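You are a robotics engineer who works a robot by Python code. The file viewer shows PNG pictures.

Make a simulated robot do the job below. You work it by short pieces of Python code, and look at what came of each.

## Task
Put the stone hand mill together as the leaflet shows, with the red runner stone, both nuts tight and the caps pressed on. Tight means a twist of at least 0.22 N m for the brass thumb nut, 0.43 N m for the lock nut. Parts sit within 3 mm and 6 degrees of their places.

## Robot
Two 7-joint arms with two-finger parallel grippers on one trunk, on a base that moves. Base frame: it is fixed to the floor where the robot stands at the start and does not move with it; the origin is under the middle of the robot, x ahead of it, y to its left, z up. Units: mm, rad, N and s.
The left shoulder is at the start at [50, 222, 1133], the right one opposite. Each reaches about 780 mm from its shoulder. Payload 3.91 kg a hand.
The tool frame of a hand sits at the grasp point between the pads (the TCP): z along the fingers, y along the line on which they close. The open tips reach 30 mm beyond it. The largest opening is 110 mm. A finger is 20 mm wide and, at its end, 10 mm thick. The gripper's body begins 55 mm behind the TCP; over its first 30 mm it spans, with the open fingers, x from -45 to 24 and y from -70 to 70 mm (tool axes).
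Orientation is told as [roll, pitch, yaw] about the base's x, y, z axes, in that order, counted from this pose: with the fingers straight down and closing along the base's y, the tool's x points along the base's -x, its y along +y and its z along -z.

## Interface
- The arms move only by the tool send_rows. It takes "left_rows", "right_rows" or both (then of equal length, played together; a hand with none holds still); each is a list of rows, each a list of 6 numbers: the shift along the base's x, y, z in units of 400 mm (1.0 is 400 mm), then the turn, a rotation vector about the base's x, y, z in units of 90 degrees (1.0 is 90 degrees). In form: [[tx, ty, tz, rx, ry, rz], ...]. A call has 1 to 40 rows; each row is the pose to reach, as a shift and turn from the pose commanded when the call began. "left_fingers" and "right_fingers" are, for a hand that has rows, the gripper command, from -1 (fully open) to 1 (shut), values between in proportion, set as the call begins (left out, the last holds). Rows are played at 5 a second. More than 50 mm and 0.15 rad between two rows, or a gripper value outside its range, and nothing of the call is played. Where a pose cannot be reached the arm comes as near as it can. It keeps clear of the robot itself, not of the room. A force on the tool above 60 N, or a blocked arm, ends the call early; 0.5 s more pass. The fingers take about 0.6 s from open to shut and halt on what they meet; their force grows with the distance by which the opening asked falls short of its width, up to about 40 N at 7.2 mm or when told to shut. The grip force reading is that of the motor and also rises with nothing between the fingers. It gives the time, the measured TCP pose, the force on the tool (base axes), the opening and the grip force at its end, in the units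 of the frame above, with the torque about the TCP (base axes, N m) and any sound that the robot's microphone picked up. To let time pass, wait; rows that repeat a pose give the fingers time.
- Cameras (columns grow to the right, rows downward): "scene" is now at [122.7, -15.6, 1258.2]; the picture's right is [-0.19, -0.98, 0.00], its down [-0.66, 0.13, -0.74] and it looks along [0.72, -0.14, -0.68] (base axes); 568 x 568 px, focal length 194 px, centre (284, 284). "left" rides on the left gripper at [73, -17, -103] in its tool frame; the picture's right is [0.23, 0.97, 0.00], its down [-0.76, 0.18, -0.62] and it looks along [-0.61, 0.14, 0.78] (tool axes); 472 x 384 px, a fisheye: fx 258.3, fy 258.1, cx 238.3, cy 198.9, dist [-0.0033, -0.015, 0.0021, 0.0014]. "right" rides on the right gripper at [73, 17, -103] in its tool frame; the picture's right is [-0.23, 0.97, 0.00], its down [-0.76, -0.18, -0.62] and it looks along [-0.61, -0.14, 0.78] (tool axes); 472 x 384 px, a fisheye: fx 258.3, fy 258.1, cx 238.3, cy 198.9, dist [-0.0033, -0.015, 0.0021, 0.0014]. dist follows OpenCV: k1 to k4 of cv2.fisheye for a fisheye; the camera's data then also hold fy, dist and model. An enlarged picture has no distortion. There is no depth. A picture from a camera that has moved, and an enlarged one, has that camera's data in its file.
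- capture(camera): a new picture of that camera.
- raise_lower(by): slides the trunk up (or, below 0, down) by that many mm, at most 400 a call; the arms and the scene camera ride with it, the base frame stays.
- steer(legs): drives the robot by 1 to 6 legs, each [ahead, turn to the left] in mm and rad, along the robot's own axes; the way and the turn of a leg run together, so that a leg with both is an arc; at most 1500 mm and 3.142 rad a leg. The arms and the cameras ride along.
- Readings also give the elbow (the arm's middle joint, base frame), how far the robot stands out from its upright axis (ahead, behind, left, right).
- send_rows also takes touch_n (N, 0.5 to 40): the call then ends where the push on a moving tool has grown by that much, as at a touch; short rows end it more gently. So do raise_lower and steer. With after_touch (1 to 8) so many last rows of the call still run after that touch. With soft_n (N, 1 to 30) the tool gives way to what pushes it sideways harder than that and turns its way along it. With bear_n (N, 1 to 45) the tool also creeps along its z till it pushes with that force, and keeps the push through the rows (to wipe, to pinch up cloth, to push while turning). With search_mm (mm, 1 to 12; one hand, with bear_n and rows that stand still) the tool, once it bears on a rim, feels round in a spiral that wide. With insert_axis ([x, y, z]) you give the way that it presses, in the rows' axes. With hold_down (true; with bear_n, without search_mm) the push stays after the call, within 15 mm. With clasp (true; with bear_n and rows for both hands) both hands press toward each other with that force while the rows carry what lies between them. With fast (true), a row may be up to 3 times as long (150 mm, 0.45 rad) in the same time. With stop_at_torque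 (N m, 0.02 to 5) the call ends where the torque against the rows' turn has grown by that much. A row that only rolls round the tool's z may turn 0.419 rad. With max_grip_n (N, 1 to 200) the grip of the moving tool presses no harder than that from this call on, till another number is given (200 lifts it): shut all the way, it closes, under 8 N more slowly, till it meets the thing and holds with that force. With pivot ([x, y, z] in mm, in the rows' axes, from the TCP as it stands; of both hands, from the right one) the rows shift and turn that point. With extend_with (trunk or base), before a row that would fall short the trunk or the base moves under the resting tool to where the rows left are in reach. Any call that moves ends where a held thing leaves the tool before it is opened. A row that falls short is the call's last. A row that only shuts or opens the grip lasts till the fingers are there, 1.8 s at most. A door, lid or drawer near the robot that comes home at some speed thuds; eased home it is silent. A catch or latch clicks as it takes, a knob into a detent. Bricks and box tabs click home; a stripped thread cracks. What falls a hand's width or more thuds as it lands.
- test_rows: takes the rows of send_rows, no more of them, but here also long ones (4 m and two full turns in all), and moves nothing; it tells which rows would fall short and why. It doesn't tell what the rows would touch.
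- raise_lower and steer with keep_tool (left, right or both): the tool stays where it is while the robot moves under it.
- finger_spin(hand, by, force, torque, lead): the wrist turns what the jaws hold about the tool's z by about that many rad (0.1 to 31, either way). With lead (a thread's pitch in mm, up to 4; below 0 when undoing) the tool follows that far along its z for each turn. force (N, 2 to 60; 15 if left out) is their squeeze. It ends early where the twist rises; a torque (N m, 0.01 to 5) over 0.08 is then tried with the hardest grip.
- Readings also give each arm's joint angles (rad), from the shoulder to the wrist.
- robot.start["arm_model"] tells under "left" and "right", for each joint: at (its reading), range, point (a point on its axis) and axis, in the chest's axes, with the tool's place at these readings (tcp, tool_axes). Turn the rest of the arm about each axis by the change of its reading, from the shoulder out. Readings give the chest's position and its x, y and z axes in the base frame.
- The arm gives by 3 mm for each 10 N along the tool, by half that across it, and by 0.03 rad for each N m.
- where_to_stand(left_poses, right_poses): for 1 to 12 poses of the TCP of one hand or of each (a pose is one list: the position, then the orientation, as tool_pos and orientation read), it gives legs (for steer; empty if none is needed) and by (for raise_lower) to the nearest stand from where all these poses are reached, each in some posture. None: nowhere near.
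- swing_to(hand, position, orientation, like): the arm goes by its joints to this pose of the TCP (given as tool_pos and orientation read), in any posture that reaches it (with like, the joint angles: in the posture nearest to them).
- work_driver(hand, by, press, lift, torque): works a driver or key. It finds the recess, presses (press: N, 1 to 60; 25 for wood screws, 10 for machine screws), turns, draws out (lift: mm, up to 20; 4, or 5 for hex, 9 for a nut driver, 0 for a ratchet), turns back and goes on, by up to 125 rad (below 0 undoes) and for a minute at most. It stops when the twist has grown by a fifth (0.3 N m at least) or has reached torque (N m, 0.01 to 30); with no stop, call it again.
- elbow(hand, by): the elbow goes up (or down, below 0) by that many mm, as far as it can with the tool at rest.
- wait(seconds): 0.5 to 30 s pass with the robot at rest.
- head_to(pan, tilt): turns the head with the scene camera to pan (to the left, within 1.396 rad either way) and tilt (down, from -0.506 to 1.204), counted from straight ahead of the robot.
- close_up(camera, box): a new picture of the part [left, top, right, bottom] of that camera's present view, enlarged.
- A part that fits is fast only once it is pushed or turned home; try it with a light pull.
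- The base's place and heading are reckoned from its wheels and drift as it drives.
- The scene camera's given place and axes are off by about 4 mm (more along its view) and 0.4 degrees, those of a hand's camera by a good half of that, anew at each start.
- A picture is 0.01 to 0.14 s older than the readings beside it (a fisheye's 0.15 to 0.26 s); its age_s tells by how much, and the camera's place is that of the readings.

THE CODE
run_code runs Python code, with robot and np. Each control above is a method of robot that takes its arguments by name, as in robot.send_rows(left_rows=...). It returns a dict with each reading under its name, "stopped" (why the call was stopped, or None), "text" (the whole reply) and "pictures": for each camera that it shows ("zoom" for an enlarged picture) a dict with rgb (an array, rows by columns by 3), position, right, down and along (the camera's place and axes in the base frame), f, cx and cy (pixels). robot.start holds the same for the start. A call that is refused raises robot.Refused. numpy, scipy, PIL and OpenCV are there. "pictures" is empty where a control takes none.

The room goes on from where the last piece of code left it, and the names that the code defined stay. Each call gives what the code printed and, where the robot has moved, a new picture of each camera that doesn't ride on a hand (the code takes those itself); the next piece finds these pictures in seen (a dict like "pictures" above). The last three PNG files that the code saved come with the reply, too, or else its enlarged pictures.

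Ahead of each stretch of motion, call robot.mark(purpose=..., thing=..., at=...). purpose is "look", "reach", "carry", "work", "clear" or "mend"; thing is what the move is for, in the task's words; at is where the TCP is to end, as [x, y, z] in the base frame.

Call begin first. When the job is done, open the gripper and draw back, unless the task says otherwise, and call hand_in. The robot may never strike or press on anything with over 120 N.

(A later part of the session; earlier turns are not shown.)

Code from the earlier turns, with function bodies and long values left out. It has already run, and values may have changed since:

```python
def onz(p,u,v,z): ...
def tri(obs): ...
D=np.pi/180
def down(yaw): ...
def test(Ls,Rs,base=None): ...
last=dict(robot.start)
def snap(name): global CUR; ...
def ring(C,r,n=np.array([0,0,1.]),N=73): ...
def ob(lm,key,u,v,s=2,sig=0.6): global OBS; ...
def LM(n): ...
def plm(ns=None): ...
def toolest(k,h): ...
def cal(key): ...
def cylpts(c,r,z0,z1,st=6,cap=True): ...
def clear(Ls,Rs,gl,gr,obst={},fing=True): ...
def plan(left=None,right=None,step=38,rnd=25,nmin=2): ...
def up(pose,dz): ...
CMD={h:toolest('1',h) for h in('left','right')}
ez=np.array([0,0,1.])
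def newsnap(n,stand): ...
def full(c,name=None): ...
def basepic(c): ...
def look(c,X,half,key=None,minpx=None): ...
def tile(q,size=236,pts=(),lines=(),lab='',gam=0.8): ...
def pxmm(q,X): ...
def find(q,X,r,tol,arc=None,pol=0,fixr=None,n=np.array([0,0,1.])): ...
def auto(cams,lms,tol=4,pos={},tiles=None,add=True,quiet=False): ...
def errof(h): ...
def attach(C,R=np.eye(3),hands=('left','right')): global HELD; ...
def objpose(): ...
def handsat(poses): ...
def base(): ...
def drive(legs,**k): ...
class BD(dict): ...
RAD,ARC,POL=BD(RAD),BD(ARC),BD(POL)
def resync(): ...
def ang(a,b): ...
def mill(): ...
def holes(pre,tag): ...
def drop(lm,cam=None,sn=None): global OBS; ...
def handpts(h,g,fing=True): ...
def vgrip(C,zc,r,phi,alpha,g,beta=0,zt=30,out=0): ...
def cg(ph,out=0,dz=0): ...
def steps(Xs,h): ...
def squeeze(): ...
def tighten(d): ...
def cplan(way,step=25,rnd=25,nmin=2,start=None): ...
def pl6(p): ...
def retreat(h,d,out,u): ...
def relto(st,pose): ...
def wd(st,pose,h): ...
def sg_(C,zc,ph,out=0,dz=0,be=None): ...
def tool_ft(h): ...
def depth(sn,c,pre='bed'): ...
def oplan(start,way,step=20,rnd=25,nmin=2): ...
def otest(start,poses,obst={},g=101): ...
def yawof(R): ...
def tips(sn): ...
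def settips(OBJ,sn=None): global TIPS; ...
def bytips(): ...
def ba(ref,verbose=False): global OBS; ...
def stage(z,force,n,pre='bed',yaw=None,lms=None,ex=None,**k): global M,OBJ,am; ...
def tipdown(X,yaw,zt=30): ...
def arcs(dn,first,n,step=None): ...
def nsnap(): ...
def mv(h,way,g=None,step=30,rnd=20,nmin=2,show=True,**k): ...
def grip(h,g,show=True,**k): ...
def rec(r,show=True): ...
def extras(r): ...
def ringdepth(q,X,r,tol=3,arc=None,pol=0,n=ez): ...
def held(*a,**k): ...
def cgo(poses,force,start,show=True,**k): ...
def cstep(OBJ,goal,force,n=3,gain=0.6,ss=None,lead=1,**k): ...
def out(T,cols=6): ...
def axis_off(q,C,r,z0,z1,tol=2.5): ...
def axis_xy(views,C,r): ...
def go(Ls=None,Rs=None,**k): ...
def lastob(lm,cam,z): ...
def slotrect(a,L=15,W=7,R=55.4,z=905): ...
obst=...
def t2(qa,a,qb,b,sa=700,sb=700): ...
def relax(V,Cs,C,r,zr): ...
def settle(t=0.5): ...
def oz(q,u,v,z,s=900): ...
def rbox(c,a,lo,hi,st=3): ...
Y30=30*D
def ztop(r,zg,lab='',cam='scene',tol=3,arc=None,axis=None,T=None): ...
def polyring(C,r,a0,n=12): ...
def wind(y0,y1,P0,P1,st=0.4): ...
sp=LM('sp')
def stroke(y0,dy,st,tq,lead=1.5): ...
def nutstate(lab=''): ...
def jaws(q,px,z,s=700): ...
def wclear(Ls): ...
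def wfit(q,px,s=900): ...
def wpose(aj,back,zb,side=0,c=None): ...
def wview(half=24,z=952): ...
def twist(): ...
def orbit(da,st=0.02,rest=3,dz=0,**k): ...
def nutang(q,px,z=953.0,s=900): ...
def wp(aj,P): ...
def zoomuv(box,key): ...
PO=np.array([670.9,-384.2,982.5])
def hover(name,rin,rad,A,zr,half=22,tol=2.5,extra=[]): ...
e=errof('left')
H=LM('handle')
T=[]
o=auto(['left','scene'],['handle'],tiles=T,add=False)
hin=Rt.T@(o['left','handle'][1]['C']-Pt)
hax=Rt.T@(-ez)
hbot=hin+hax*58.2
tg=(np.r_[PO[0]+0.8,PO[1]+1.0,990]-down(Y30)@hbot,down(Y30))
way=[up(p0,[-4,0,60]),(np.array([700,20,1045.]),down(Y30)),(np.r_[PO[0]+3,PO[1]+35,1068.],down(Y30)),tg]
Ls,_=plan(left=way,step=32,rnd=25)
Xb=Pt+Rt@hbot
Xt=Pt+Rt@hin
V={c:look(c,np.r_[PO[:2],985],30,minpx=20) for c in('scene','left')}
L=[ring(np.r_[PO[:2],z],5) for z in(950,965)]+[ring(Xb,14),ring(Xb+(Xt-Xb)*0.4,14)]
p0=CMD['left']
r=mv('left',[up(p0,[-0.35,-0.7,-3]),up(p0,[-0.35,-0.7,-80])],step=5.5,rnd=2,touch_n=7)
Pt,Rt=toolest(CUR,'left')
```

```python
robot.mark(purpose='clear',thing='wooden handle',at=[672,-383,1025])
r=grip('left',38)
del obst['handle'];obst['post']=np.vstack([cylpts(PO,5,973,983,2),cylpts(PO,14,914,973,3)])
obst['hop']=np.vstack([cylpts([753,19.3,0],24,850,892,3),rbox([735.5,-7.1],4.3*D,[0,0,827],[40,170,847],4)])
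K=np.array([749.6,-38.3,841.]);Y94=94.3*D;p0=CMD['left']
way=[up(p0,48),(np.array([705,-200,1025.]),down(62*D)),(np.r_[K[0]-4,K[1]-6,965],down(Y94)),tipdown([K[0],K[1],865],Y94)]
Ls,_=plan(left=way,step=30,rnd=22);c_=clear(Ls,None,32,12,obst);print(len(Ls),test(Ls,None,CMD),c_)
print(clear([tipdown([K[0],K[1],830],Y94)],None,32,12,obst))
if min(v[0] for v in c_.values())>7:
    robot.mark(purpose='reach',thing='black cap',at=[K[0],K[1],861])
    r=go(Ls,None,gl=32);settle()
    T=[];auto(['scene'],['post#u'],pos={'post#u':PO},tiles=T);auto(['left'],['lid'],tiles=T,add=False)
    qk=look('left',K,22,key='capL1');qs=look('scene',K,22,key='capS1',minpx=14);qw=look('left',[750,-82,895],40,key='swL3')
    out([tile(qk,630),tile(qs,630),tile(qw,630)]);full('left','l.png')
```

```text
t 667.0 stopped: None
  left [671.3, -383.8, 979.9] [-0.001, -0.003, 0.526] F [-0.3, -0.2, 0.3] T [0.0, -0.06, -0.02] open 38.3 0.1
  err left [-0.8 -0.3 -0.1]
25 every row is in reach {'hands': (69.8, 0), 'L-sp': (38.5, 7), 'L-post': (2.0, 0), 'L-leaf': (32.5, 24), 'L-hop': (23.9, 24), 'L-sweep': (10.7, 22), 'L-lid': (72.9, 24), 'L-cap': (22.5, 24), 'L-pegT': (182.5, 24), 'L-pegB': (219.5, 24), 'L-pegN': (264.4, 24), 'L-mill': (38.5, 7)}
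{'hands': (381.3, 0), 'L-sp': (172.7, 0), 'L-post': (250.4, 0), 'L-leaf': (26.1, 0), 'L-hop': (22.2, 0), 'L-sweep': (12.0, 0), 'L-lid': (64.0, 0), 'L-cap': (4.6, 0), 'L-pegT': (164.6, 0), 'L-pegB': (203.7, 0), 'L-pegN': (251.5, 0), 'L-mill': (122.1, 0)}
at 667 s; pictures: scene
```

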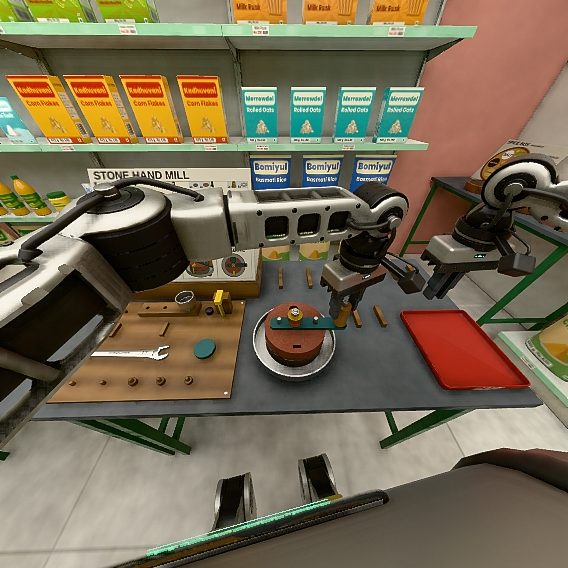

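```python
way=[up(p0,54),(np.array([705,-200,1028.]),down(62*D)),(np.r_[K[0]-4,K[1]-2,965],down(Y94)),tipdown([K[0],K[1],865],Y94)]
Ls,_=plan(left=way,step=30,rnd=20);c_=clear(Ls,None,38,12,obst);print(len(Ls),c_)
if min(v[0] for v in c_.values())>4.5:
    robot.mark(purpose='reach',thing='black cap',at=[K[0],K[1],861])
    r=go(Ls,None);settle()
    T=[];auto(['scene'],['post#u'],pos={'post#u':PO},tiles=T);auto(['left'],['lid'],tiles=T,add=False)
    qk=look('left',K,22,key='capL1');qs=look('scene',K,22,key='capS1',minpx=14);qw=look('left',[750,-82,895],40,key='swL3')
    out([tile(q,630) for q in(qk,qs,qw) if q]);full('left','l.png')
```

```text
26 {'hands': (69.8, 0), 'L-sp': (42.8, 8), 'L-post': (5.0, 0), 'L-leaf': (29.5, 25), 'L-hop': (24.5, 25), 'L-sweep': (11.6, 23), 'L-lid': (70.1, 25), 'L-cap': (23.3, 25), 'L-pegT': (182.5, 25), 'L-pegB': (219.5, 25), 'L-pegN': (264.4, 25), 'L-mill': (42.6, 8)}
t 672.7 stopped: None
  left [751.0, -38.6, 894.2] [0.001, 0.0, 1.642] F [1.0, 0.0, 0.4] T [-0.04, 0.04, -0.01] open 38.3 0.0
  err left [ 1.4 -0.3 -0.8]
  scene post#u off [ 0. -0.] d 7.8 med 0.39 
  left lid off [ 0.  -0.9] d 48.0 med 0.16
at 673 s; pictures: scene, o114.png, l.png
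```

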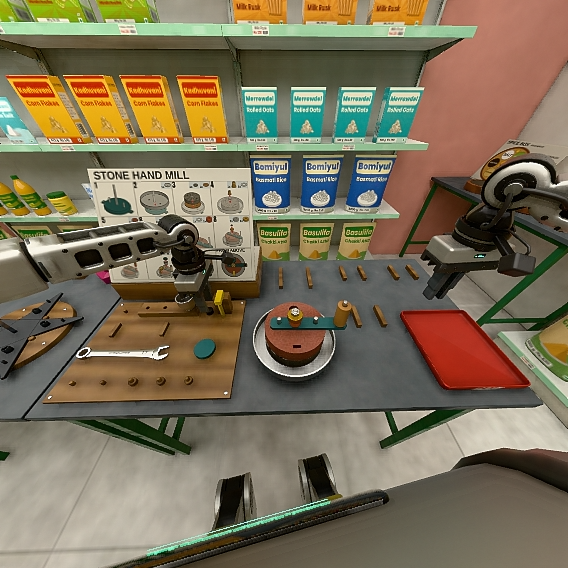

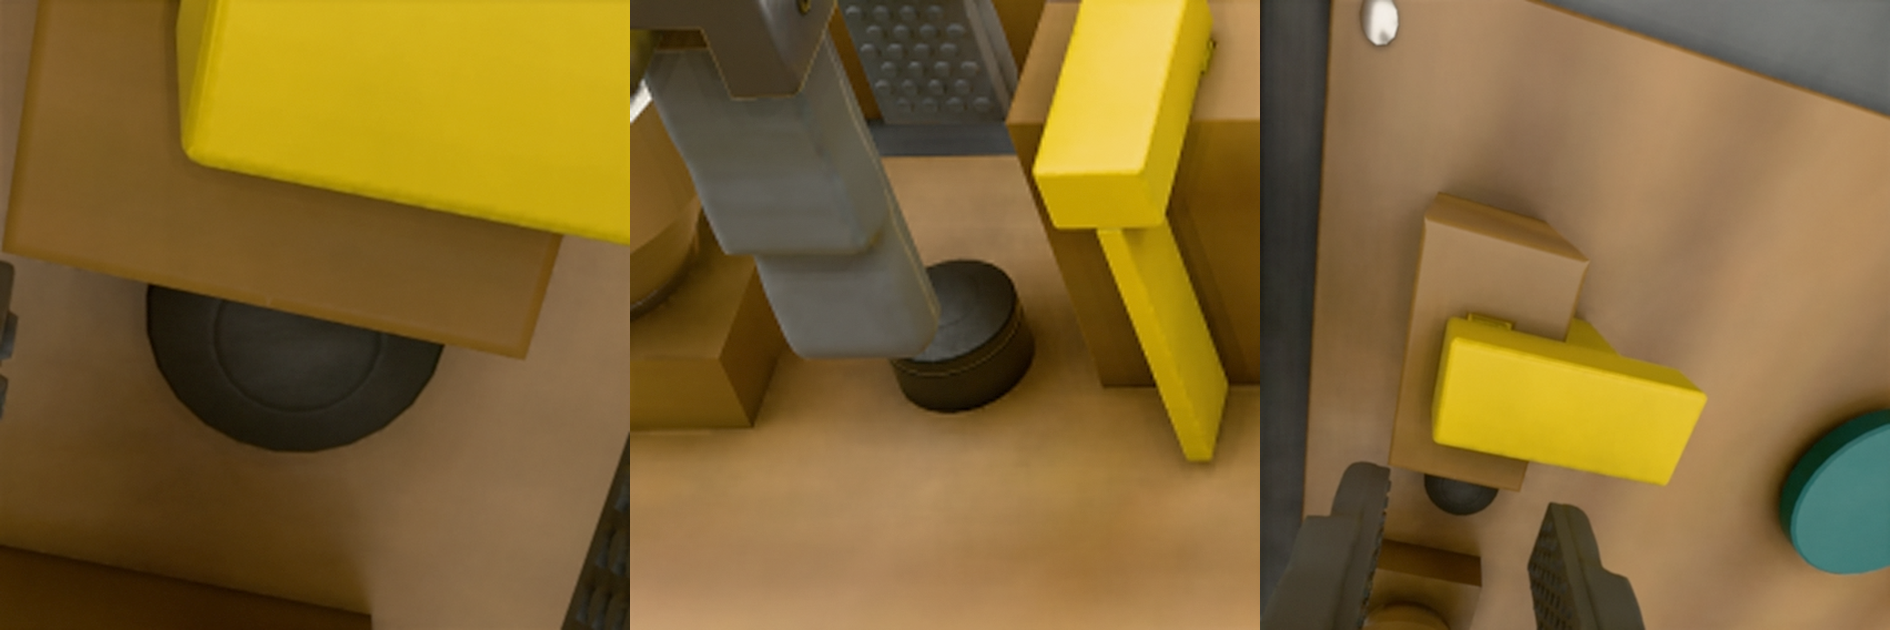

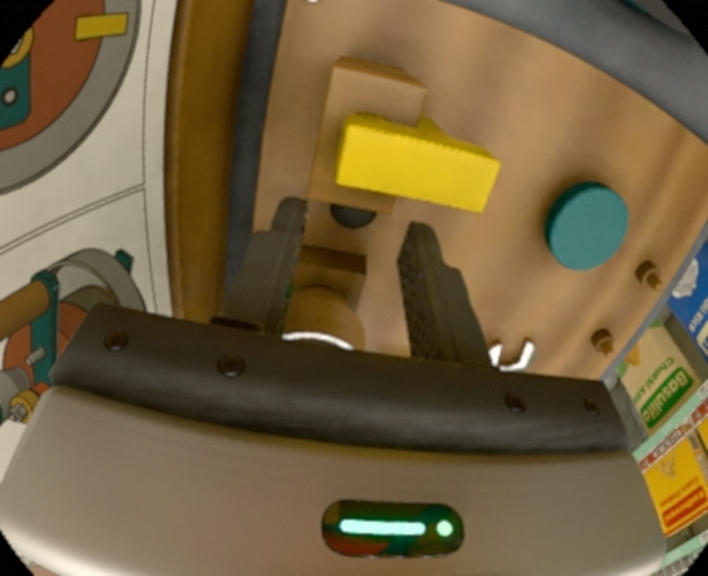

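```python
qw=cal('swL3');qs2=cal('swS2')
for n,a,b in [('far right',(193,337),(472,228)),('near right',(447,392),(429,404)),('near left',(407,485),(335,406)),('far left',(174,441),(385,229)),('block nl',(259,490),(313,365)),('block fl',(131,466),(347,262)),('block fr',(166,216),(564,258)),('block nr',(329,261),(538,361))]:
    print(n,t2(qw,a,qs2,b,630,900))
    ob('sw_'+n,'swL3',a[0]*qw['rgb'].shape[1]/630,a[1]*qw['rgb'].shape[1]/630,s=1,sig=1.0);ob('sw_'+n,'swS2',b[0]*qs2['rgb'].shape[1]/900,b[1]*qs2['rgb'].shape[1]/900,s=1,sig=1.0)
ba('60');print(errof('left'));plm(['sw_'+n for n in('far right','near right','near left','far left')])
qk=cal('capL1');qs2=cal('swS2')
f1=find(qk,K,10,3,arc=[(100,260)],fixr=False);f2=find(qs2,K,10,3,fixr=False);print(f1['C'],f1['r'],f1['med'],f2['C'],f2['r'],f2['med'])
print(tri([(qk,*f1['uv']),(qs2,*f2['uv'])]))
out([tile(qk,700),tile(qs2,900)])
```

```text
far right (array([767.1, -88.6, 906.4]), [0.4, 0.4])
near right (array([726.9, -92.1, 903.7]), [0.27, 0.27])
near left (array([725.3, -76.4, 904. ]), [0.22, 0.22])
far left (array([765.8, -73.1, 906.5]), [0.34, 0.34])
block nl (array([746.3, -62.5, 891.2]), [0.27, 0.27])
block fl (array([771.4, -60.6, 892.1]), [0.13, 0.13])
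block fr (array([ 774.8, -100.3,  892. ]), [0.24, 0.24])
block nr (array([ 749.3, -102.2,  891.4]), [0.14, 0.14])
[ 1.11285679 -1.11095983 -0.76331215]
sw_far right [767.2 -88.7 906.3] [0.6 0.6 1. ]
sw_near right [726.9 -92.2 903.7] [0.5 0.5 0.8]
sw_near left [725.3 -76.5 904. ] [0.5 0.6 0.8]
sw_far left [765.8 -73.3 906.5] [0.6 0.6 1. ]
[750.74542038 -38.41548093 841.        ] 10.87890768581553 0.2054931670420495 [750.44983119 -38.34193535 841.        ] 10.662894358713892 0.15660242882804143
(array([750.7, -38.2, 840.7]), [0.05, 0.05])
at 673 s; pictures: o115.png
```

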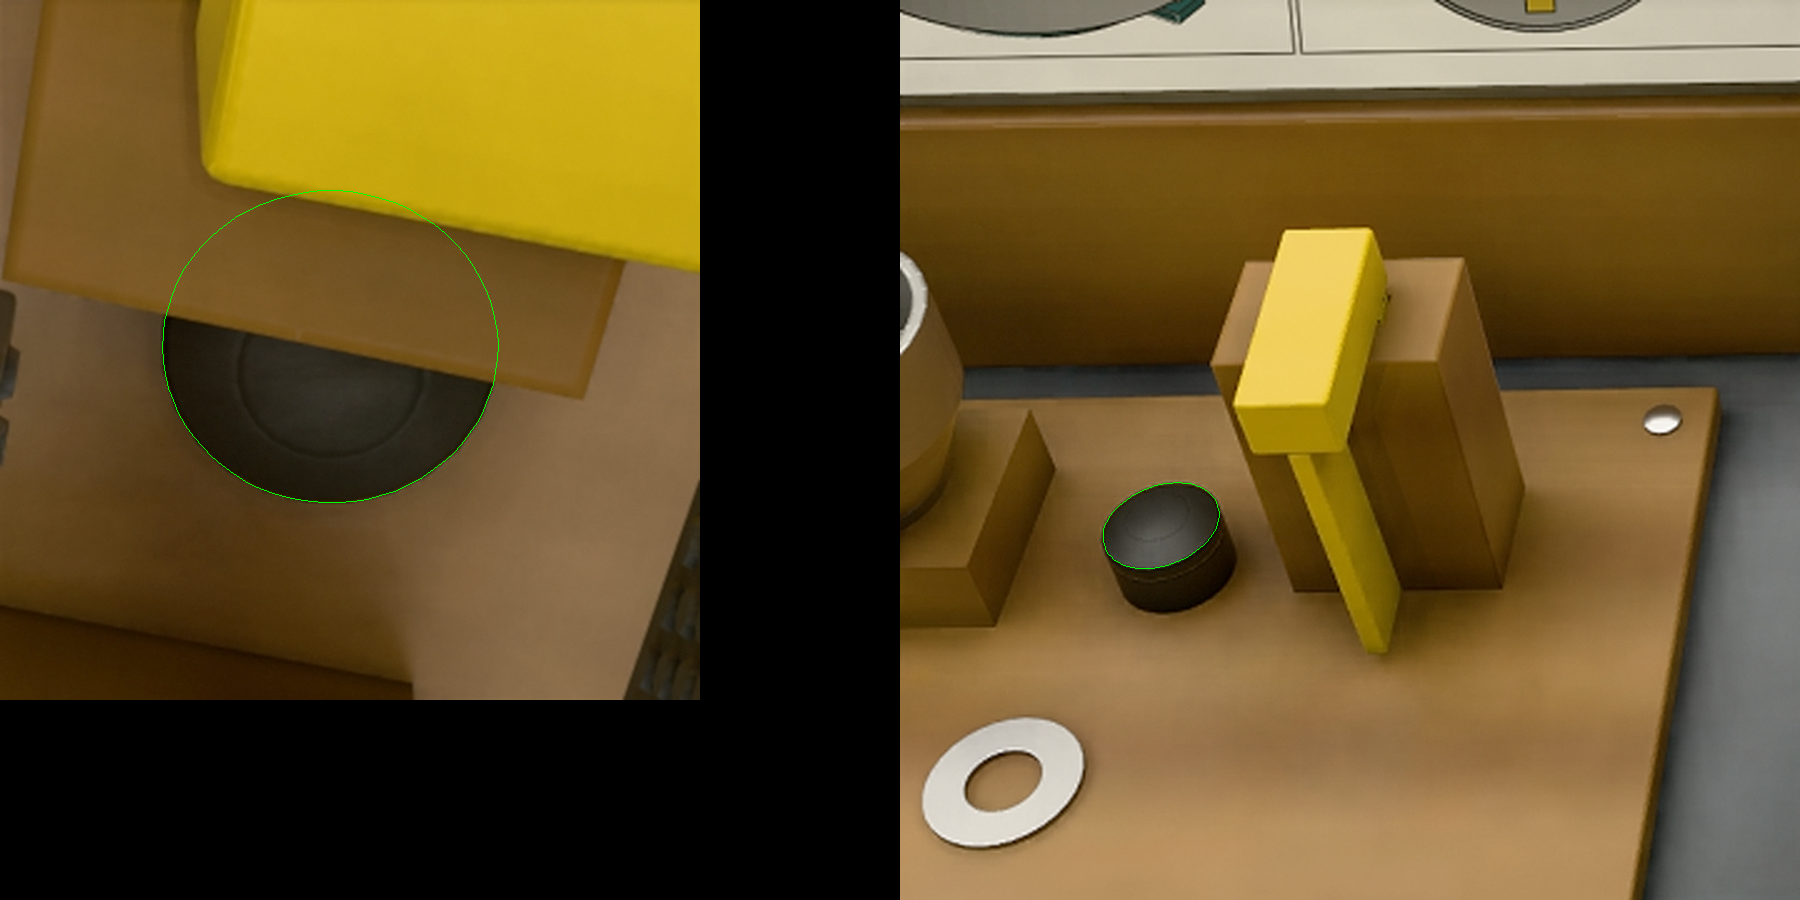

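```python
K=np.array([750.7,-38.2,840.7]);e=errof('left')
obst['sweep']=np.vstack([rbox([726.1,-84.3],4.8*D,[-1,-9,889],[43,9,907]),rbox([727.6,-83],6.4*D,[-1,-3,830],[15,3,889]),rbox([747.8,-82.3],4.3*D,[-1,-21,827],[27,21,892])])
tg=tipdown(np.r_[K[:2],831]-e,Y94);print(clear([(tg[0]+e,tg[1])],None,32,12,obst))
r=mv('left',[up(tg,18),tg],g=32,step=9,rnd=5,touch_n=6)
if not r['stopped']: r=grip('left',0,max_grip_n=200)
settle();basepic('left')
Pt,Rt=toolest(CUR,'left');kin=Rt.T@(K-Pt);print(kin)
out([tile(look(c,K,22,minpx=14),600) for c in('scene','left')],2)
```

```text
{'hands': (381.3, 0), 'L-sp': (173.5, 0), 'L-post': (250.9, 0), 'L-leaf': (26.4, 0), 'L-hop': (22.2, 0), 'L-sweep': (12.8, 0), 'L-lid': (65.3, 0), 'L-cap': (4.5, 0), 'L-pegT': (165.9, 0), 'L-pegB': (204.8, 0), 'L-pegN': (252.4, 0), 'L-mill': (123.1, 0)}
t 674.9 stopped: None
  left [749.7, -36.5, 861.3] [0.003, -0.002, 1.642] F [0.0, -0.4, 0.6] T [-0.03, -0.02, 0.01] open 31.6 0.0
  err left [ 0.1  0.6 -0.5]
t 675.5 stopped: None
  left [749.7, -36.6, 861.3] [0.003, -0.002, 1.642] F [0.2, 0.0, -0.3] T [0.02, 0.01, -0.04] open 21.1 40.2
  err left [ 0.1  0.5 -0.5]
[ 0.70473989 -1.32276331 20.37071186]
at 676 s; pictures: scene, o116.png
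```

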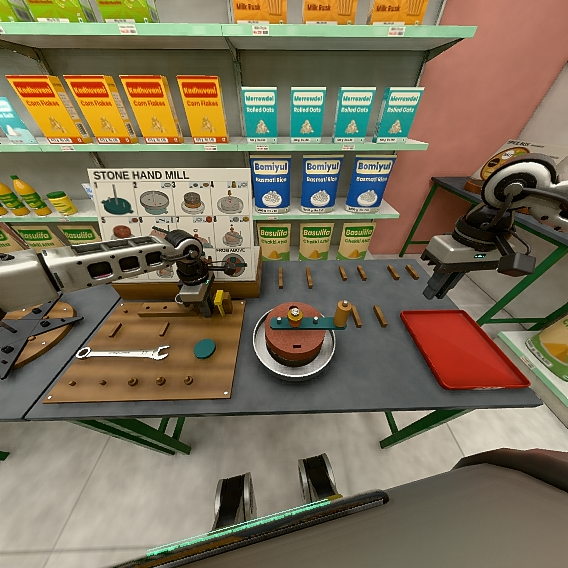

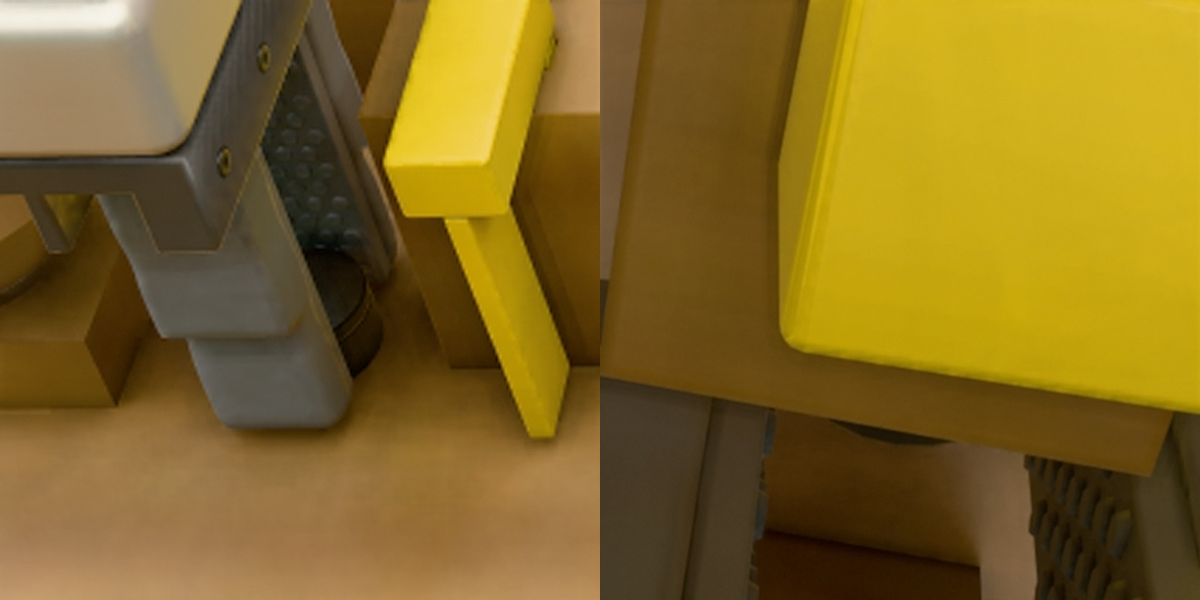

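```python
kin=np.array([0.7,0.0,20.4]);p0=CMD['left']
tg=(np.r_[PO[0]+0.6,PO[1]+0.4,1002.5]-down(Y30)@kin,down(Y30))
way=[up(p0,[-2,2,112]),(np.array([712,-190,1025.]),down(62*D)),(np.r_[PO[0]+4,PO[1]+30,1036.],down(Y30)),tg]
Ls,_=plan(left=way,step=30,rnd=20);c_=clear(Ls,None,22,12,{k:v for k,v in obst.items() if k!='cap'});print(len(Ls),test(Ls,None,CMD),c_)
robot.mark(purpose='carry',thing='black cap',at=[PO[0],PO[1],1008])
r=go(Ls,None);settle();del obst['cap']
o,V,X=hover('cap#h',kin,10.8,PO,((982.5,4),(972.3,14),(972.3,5)),half=22)
Xl=o['left','cap#h'][1]['C'] if ('left','cap#h') in o else X
for c in V: print(c,'handle',axis_off(V[c],PO,14,962,971,tol=2)[1].round(2),'cap',axis_off(V[c],PO,10.8,992,1000,tol=2.5)[1].round(2),axis_off(V[c],PO,5,960,970)[0].round(2))
```

```text
26 every row is in reach {'hands': (69.8, 25), 'L-sp': (43.3, 18), 'L-post': (11.6, 25), 'L-leaf': (30.1, 0), 'L-hop': (20.7, 1), 'L-sweep': (14.0, 0), 'L-lid': (70.3, 0), 'L-pegT': (166.9, 0), 'L-pegB': (205.4, 0), 'L-pegN': (252.5, 0), 'L-mill': (43.3, 18)}
t 681.6 stopped: None
  left [671.9, -383.3, 1021.6] [-0.003, 0.001, 0.522] F [0.2, -0.2, -0.5] T [0.0, -0.01, 0.0] open 21.1 39.8
  err left [-0.2  0.2 -1.3]
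  left cap#h off [2.9 0.5] d 17.9 med 1.46 REJ
  scene cap#h off [ 0.8 -2.7] d 18.2 med 0.86 REJ
pred [ 0.35 -0.3  19.  ]
scene handle -0.7 cap 0.3 [ 0.38  0.93 -0.  ]
left handle 0.0 cap 0.45 [-0.68  0.74  0.  ]
at 682 s; pictures: scene, o117.png
```

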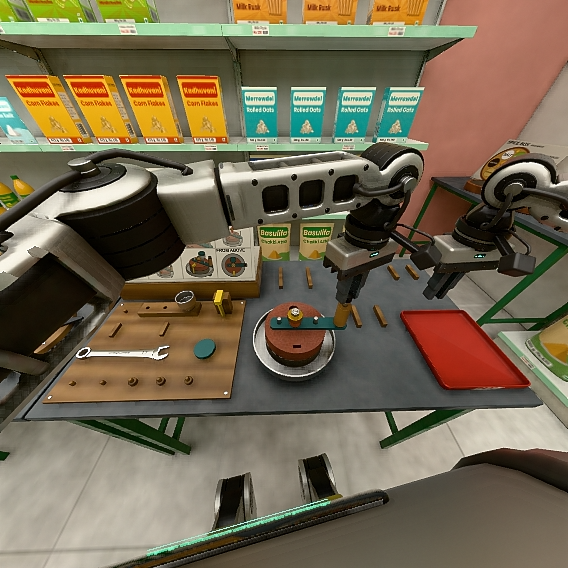

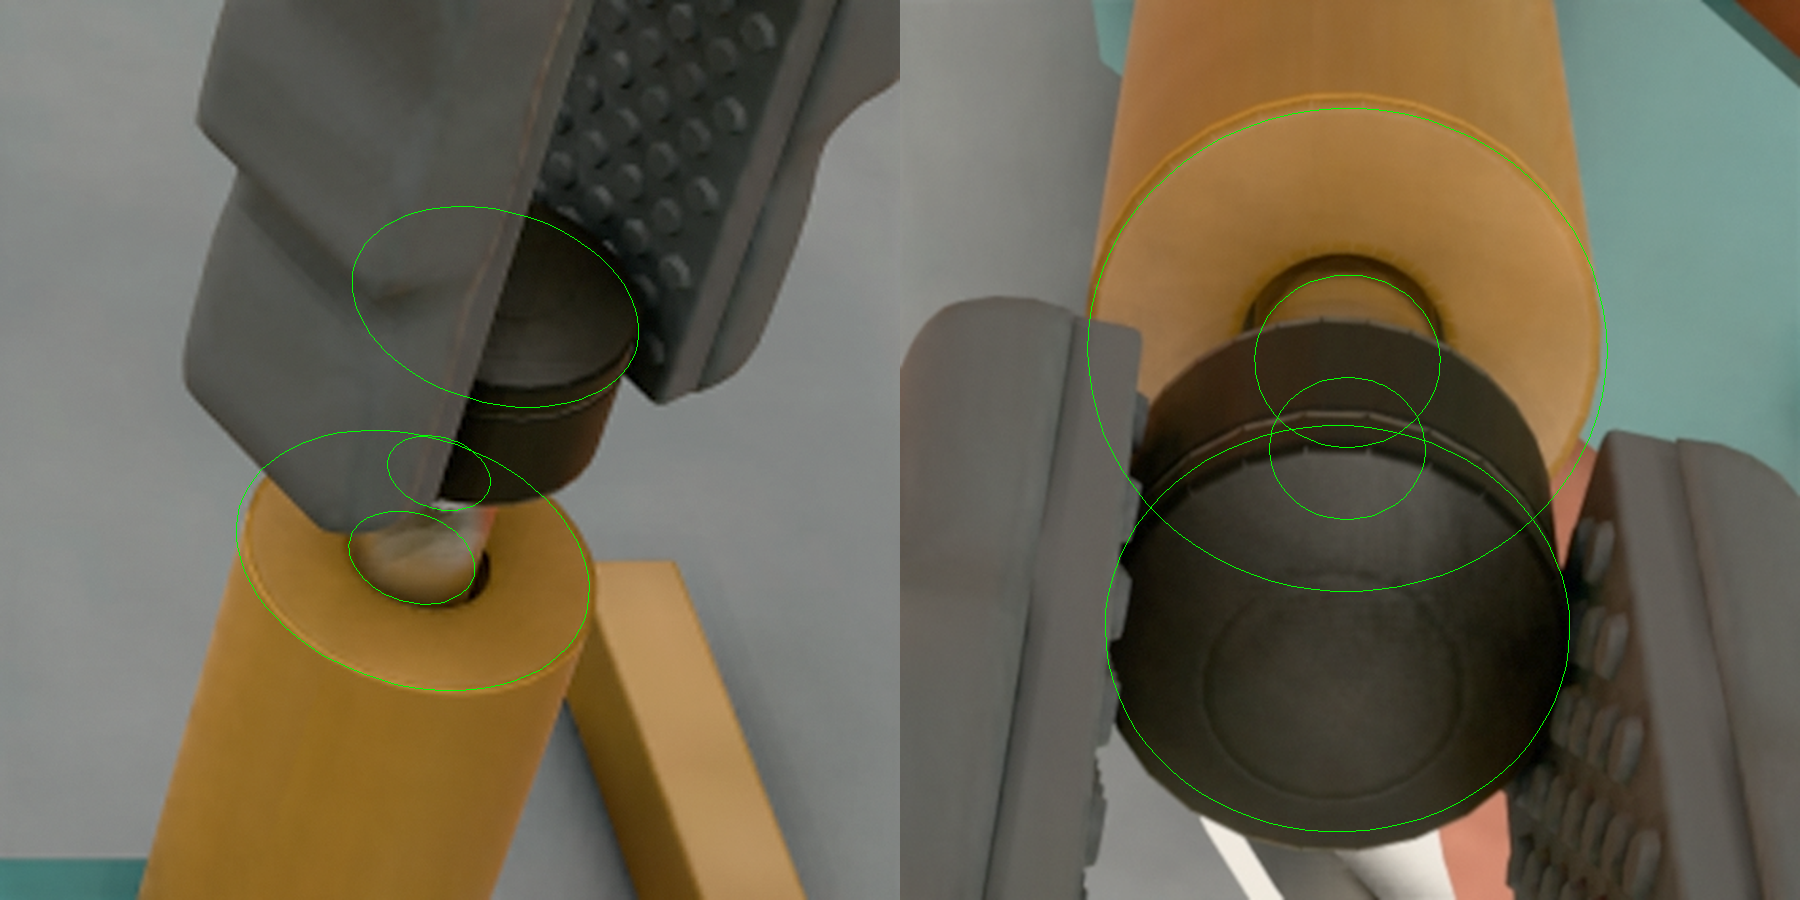

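```python
p0=CMD['left']
r=mv('left',[up(p0,[-0.8,-0.1,-3]),up(p0,[-0.8,-0.1,-20])],step=3,rnd=2,touch_n=8)
print(CMD['left'][0],p0[0]);settle()
out([tile(look(c,np.r_[PO[:2],981],22,minpx=14),700) for c in('scene','left')],2)
```

```text
t 684.1 stopped: None
  left [671.5, -382.6, 1005.0] [-0.005, -0.001, 0.522] F [0.3, 0.2, 7.1] T [0.0, 0.01, 0.0] open 21.1 39.9
  err left [0.2 1.  2.1]
[ 671.30621778 -383.55       1002.9       ] [ 672.10621778 -383.45       1022.9       ]
at 685 s; pictures: scene, o118.png
```

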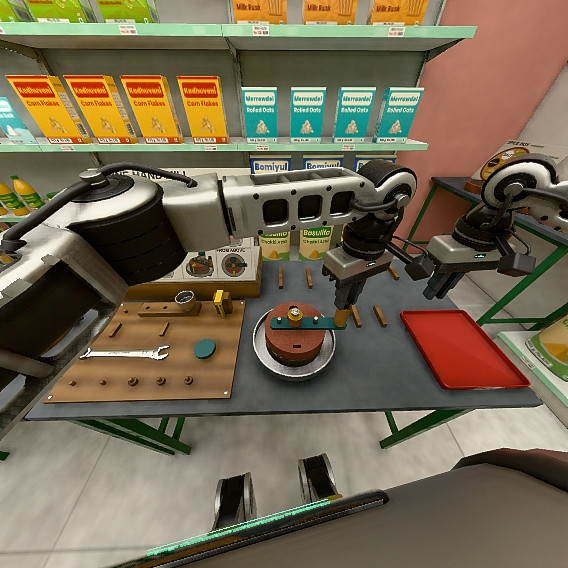

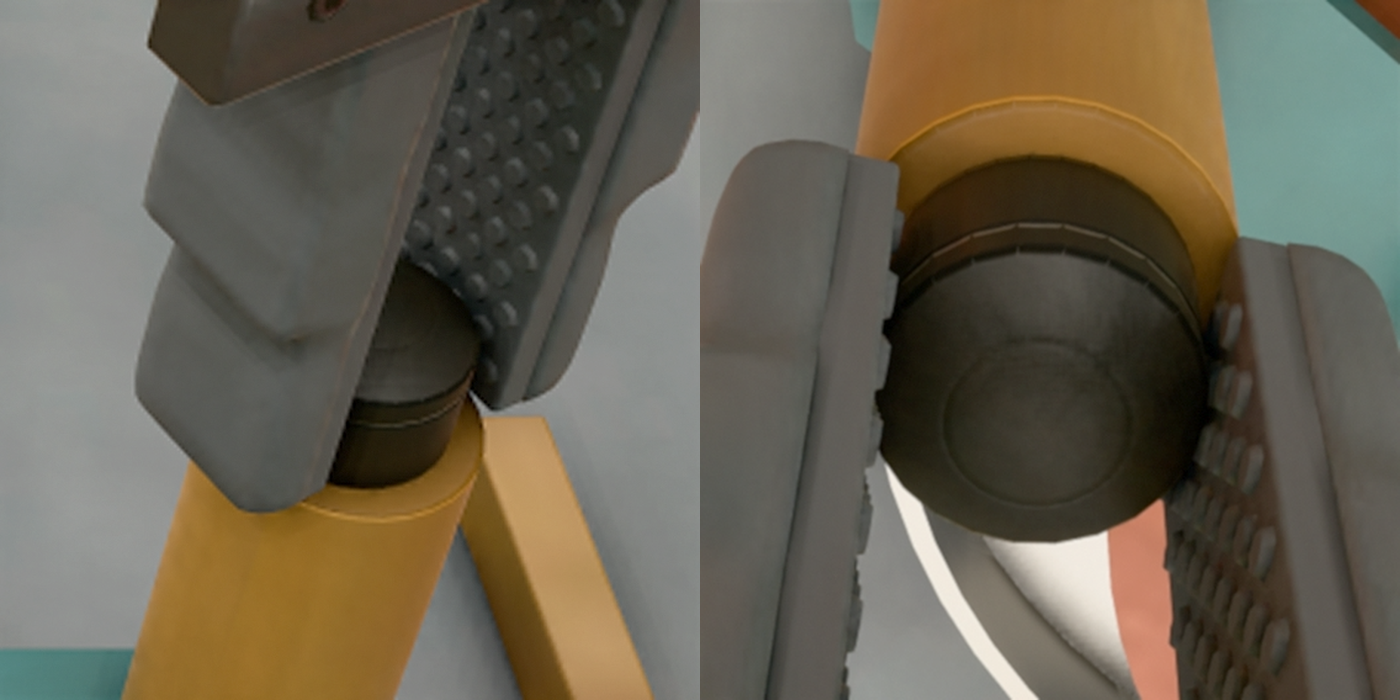

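```python
robot.mark(purpose='work',thing='black cap',at=[671.3,-383.5,1004])
p0=CMD['left'];Ls=[up(p0,-k) for k in(1,2,3,4,5,6,6.5,6.5,6.5)]
r=go(Ls,None);print([l for l in r['text'].split('\n') if 'sound' in l.lower() or 'click' in l.lower() or 'mean' in l]);settle()
out([tile(look(c,np.r_[PO[:2],981],22,minpx=14),700) for c in('scene','left')],2)
```

```text
t 686.5 stopped: None
  left [671.4, -382.9, 1004.5] [-0.008, 0.001, 0.521] F [0.5, 0.4, 19.8] T [0.08, 0.09, -0.01] open 21.1 40.0
  >> heard: snap
  err left [0.1 0.7 8.1]
['left_mean force: [0.57, 0.11, 20.15]', 'right_mean force: [-0.2, -0.08, 0.23]']
at 687 s; pictures: scene, o119.png
```

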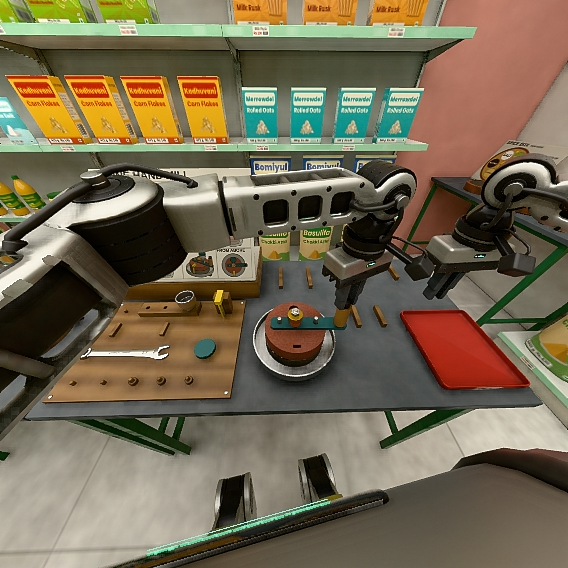

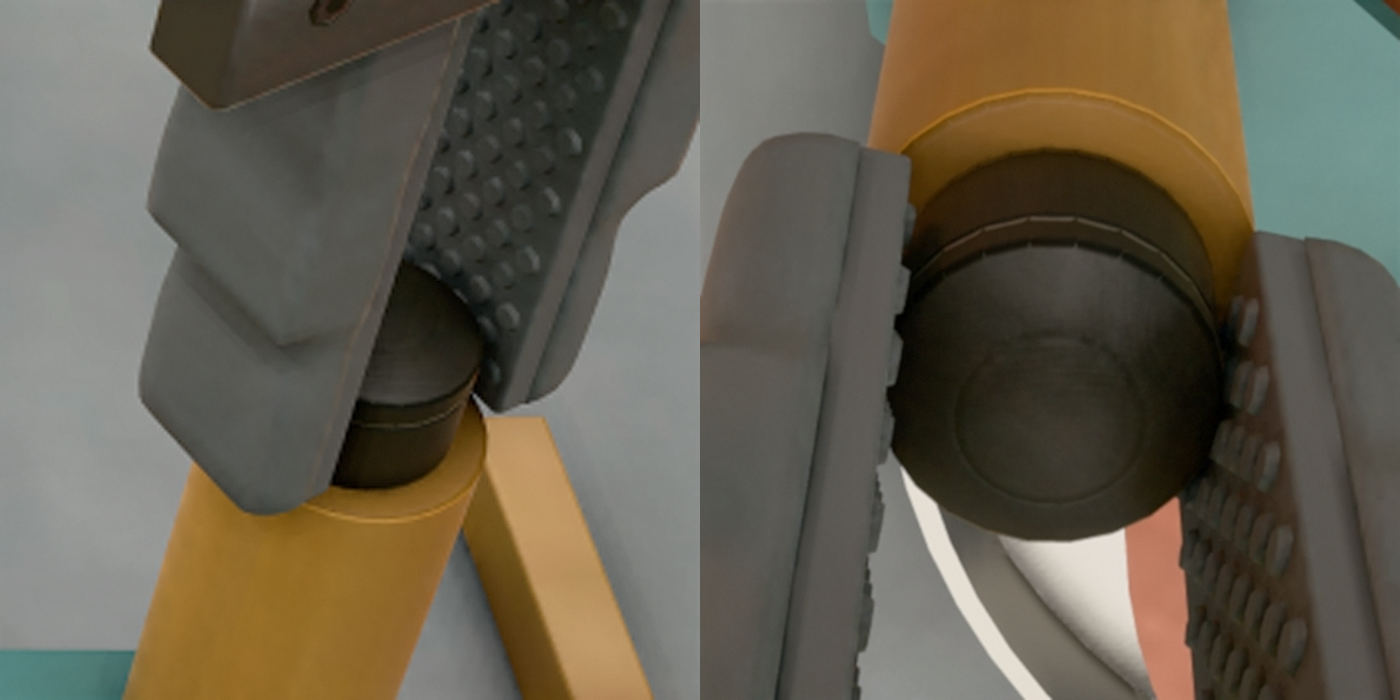

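```python
p0=CMD['left'];Ls=[up(p0,k) for k in(3,6,8.5,9.3,9.3,9.3)]
r=go(Ls,None);print(last['left_mean force'])
robot.mark(purpose='clear',thing='black cap',at=[671,-383,1035])
r=grip('left',58)
obst['post']=np.vstack([cylpts(PO,11,973,989,2),cylpts(PO,14,914,973,3)])
HP=np.array([752.6,19.3,889.]);YH=20*D;p0=CMD['left']
way=[up(p0,30),(np.array([712,-170,1030.]),down(25*D)),(np.r_[HP[0]-4,HP[1]-22,965],down(YH)),tipdown([HP[0],HP[1],900],YH)]
Ls,_=plan(left=way,step=30,rnd=18);c_=clear(Ls,None,58,12,obst);print(len(Ls),test(Ls,None,CMD),c_)
print(clear([tipdown([HP[0],HP[1],868],YH)],None,58,12,obst))
if min(v[0] for v in c_.values())>8:
    robot.mark(purpose='reach',thing='hopper',at=[HP[0],HP[1],900])
    r=go(Ls,None);settle()
    qk=look('left',HP-[0,0,15],36,key='hopL1');qs=look('scene',HP-[0,0,15],36,key='hopS3');qm=look('scene',[680,-330,950],80,key='millS3')
    out([tile(q,630) for q in(qk,qs,qm) if q])
```

```text
t 688.3 stopped: None
  left [672.4, -383.9, 1006.3] [0.001, -0.001, 0.524] F [-0.7, -0.1, 3.2] T [-0.14, -0.02, 0.0] open 21.1 40.0
  err left [ 1.1 -0.3  0.6]
[0.33, 0.61, 2.68]
t 688.9 stopped: None
  left [671.8, -383.5, 1004.7] [0.001, -0.001, 0.524] F [-0.9, 0.1, 0.2] T [-0.02, 0.01, 0.04] open 57.6 0.1
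  err left [ 0.5  0.1 -1. ]
20 every row is in reach {'hands': (69.8, 0), 'L-sp': (45.6, 5), 'L-post': (15.9, 3), 'L-leaf': (38.7, 19), 'L-hop': (9.4, 19), 'L-sweep': (37.4, 15), 'L-lid': (122.6, 19), 'L-pegT': (184.3, 19), 'L-pegB': (205.8, 19), 'L-pegN': (241.2, 19), 'L-mill': (45.3, 5)}
{'hands': (467.3, 0), 'L-sp': (237.3, 0), 'L-post': (325.5, 0), 'L-leaf': (35.7, 0), 'L-hop': (4.9, 0), 'L-sweep': (33.9, 0), 'L-lid': (111.1, 0), 'L-pegT': (175.3, 0), 'L-pegB': (198.3, 0), 'L-pegN': (233.9, 0), 'L-mill': (185.8, 0)}
t 693.4 stopped: None
  left [753.6, 19.9, 929.3] [0.002, 0.0, 0.345] F [0.1, 0.1, 0.0] T [-0.03, 0.03, -0.02] open 57.6 0.0
  err left [ 1.   0.6 -0.7]
at 694 s; pictures: scene, o120.png
```

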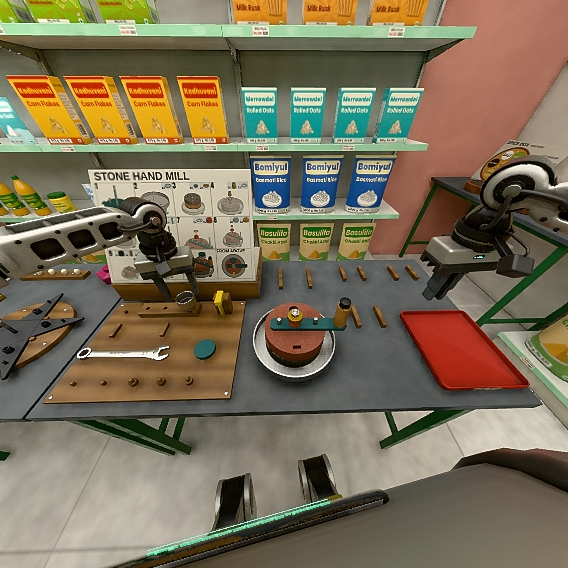

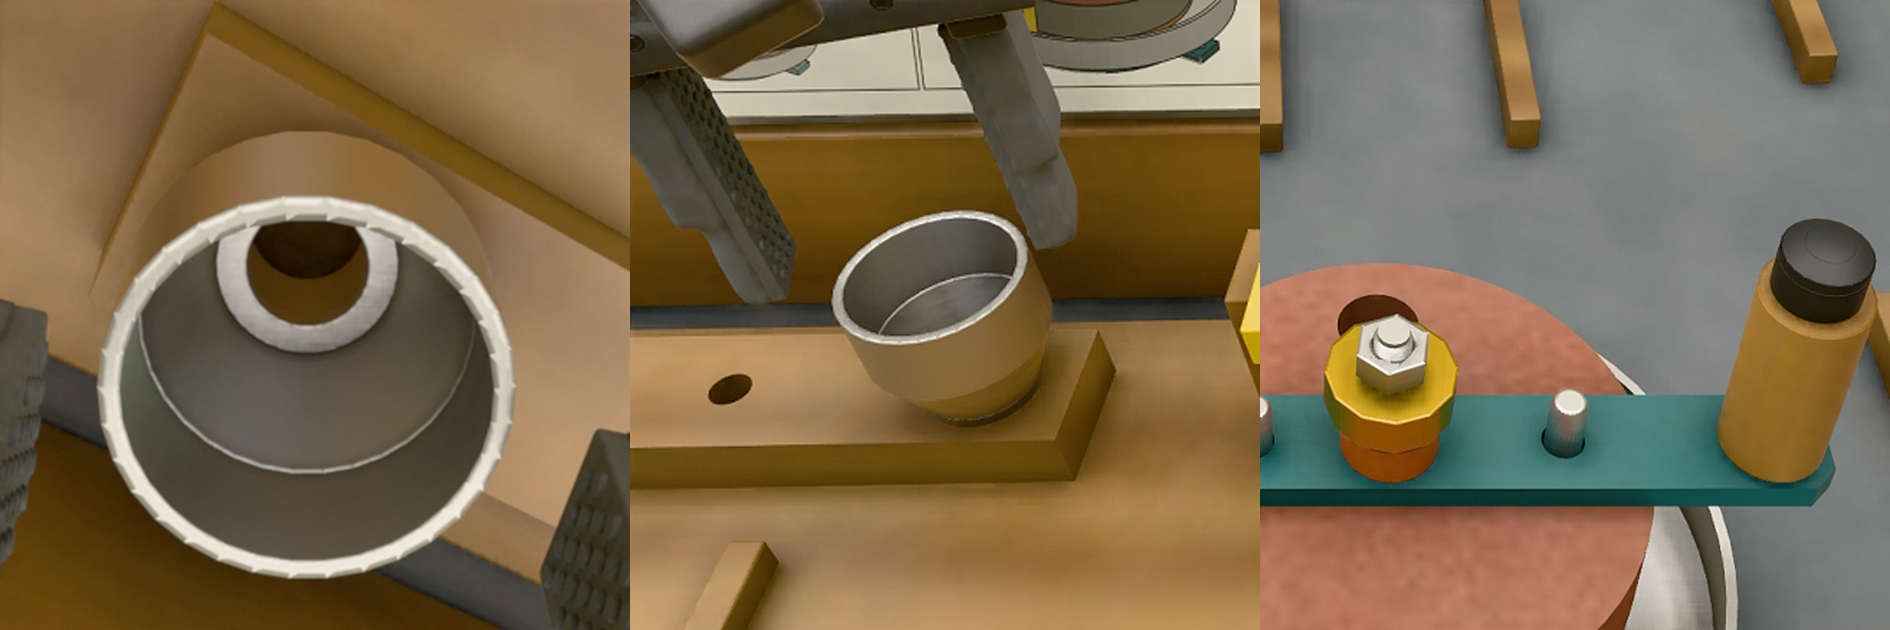

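```python
drop('hop');RAD['hop']=23;T=[]
qk=cal('hopL1');qs=cal('hopS3')
def rimfit(q,px,s):
    k=q['rgb'].shape[1]/s;return np.array(px,float)*k
A=rimfit(qk,((306,196),(516,392),(306,579),(97,392)),630);B_=rimfit(qs,((832-630,300),(1028-630,252),(960-630,210),(895-630,344)),630)
from scipy.optimize import least_squares
def res(p):
    o=[]
    for q,U in((qk,A),(qs,B_)):
        for u,v in U: X=onz(q,u,v,p[2]);o.append(np.linalg.norm(X[:2]-p[:2])-p[3])
    return o
s_=least_squares(res,[752.6,19.3,889,23]);print(s_.x,np.round(s_.fun,2))
RAD['hop']=s_.x[3];o=auto(['left','scene'],['hop'],pos={'hop':s_.x[:3]},tiles=T,tol=1.5);auto(['left','scene'],['lid'],tiles=T,add=False)
ba('60');plm(['hop']);print(errof('left'));HP=LM('hop')
q=look('scene',[711.3,-281,905],16,minpx=12);f=find(q,np.array([711.3,-281,905]),11.65,3,arc=[(-75,75)]);print(f['C'],f['med']);FH=f['C'].copy();T.append(tile(q))
for z in(845,847,849,851): X=oz(qk,307,265,z,630);print(z,(X-HP).round(1),np.linalg.norm(oz(qk,217,265,z,630)-X).round(1))
print('block top',[oz(qs,1056-630,440,z,630).round(1) for z in(842,844,846)],oz(qs,1074-630,480,827.3,630).round(1))
out(T)
```

```text
[754.44706785  19.64156067 888.35183696  24.22270546] [-0.   -0.15  0.14  0.27  0.04 -0.29 -0.11  0.1 ]
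  left hop off [ 0.2 -0.1] d 48.4 med 0.23 
  scene hop off [-0.3  0.1] d 48.2 med 0.22 
  scene lid off [-0.6 -0.8] d 49.7 med 0.11 
hop [754.6  19.7 888.1] [1.2 0.9 2.1]
[ 1.35473077  0.4096471  -0.96415745]
[ 709.5206367  -281.99865122  905.        ] 0.5757236187320454
845 [  0.2  -0.  -43.1] 12.7
847 [ -0.5  -0.4 -41.1] 12.6
849 [ -1.2  -0.9 -39.1] 12.4
851 [ -1.8  -1.3 -37.1] 12.3
block top [array([737.8,  -5.7, 842. ]), array([736.2,  -7. , 844. ]), array([734.7,  -8.2, 846. ])] [735.7  -7.1 827.3]
at 694 s; pictures: o121.png
```

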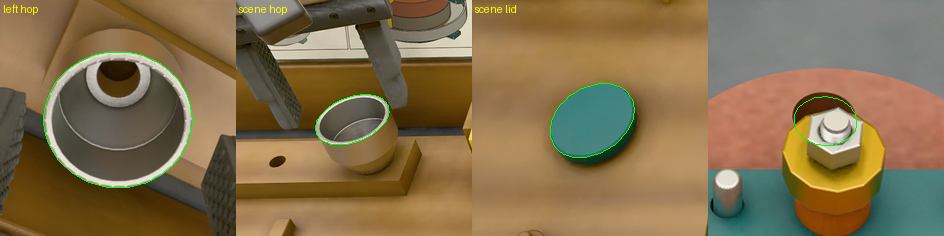

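```python
qm=cal('millS3');a_=oz(qm,118,295,905,630);l_=oz(qm,78,322,905,630);r_=oz(qm,158,324,905,630);print(a_,l_,r_,np.linalg.norm(l_-r_))
v=a_-qm['position'];v[2]=0;v/=np.linalg.norm(v);FH=a_-11.65*v;print(FH,np.linalg.norm((FH-sp)[:2]))
e=errof('left')
r=mv('left',[tipdown(np.r_[HP[:2],872]-e,YH)],step=8,touch_n=6)
if not r['stopped']: r=grip('left',0,max_grip_n=18)
settle()
T=[];o=auto(['left','scene'],['hop'],tiles=T,add=False,tol=2)
Pt,Rt=toolest(CUR,'left');pin_=Rt.T@(o['left','hop'][1]['C']-Pt);print(pin_)
out(T+[tile(look('left',HP-[0,0,15],36),470)])
```

```text
[ 723.25945328 -281.14946553  905.        ] [ 712.43066079 -269.79055845  905.        ] [ 712.89454725 -292.81557953  905.        ] 23.029693581793776
[ 711.61305216 -280.85991249  905.        ] 46.09723990287705
t 695.4 stopped: None
  left [754.2, 19.0, 903.0] [0.002, 0.0, 0.345] F [0.1, -1.0, 0.2] T [0.02, -0.02, -0.02] open 57.6 0.0
  err left [ 0.9 -0.3  0. ]
t 696.5 stopped: None
  left [754.2, 18.9, 902.9] [0.002, 0.0, 0.345] F [0.3, 0.0, -0.1] T [0.01, -0.02, 0.0] open 45.9 15.5
  err left [ 0.9 -0.4 -0.1]
  left hop off [-0.5 -0.9] d 48.7 med 0.18 
  scene hop off [-0.3  0.1] d 48.4 med 0.24 
[-0.78366956  0.21948498 14.26390988]
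at 697 s; pictures: scene, o122.png
```

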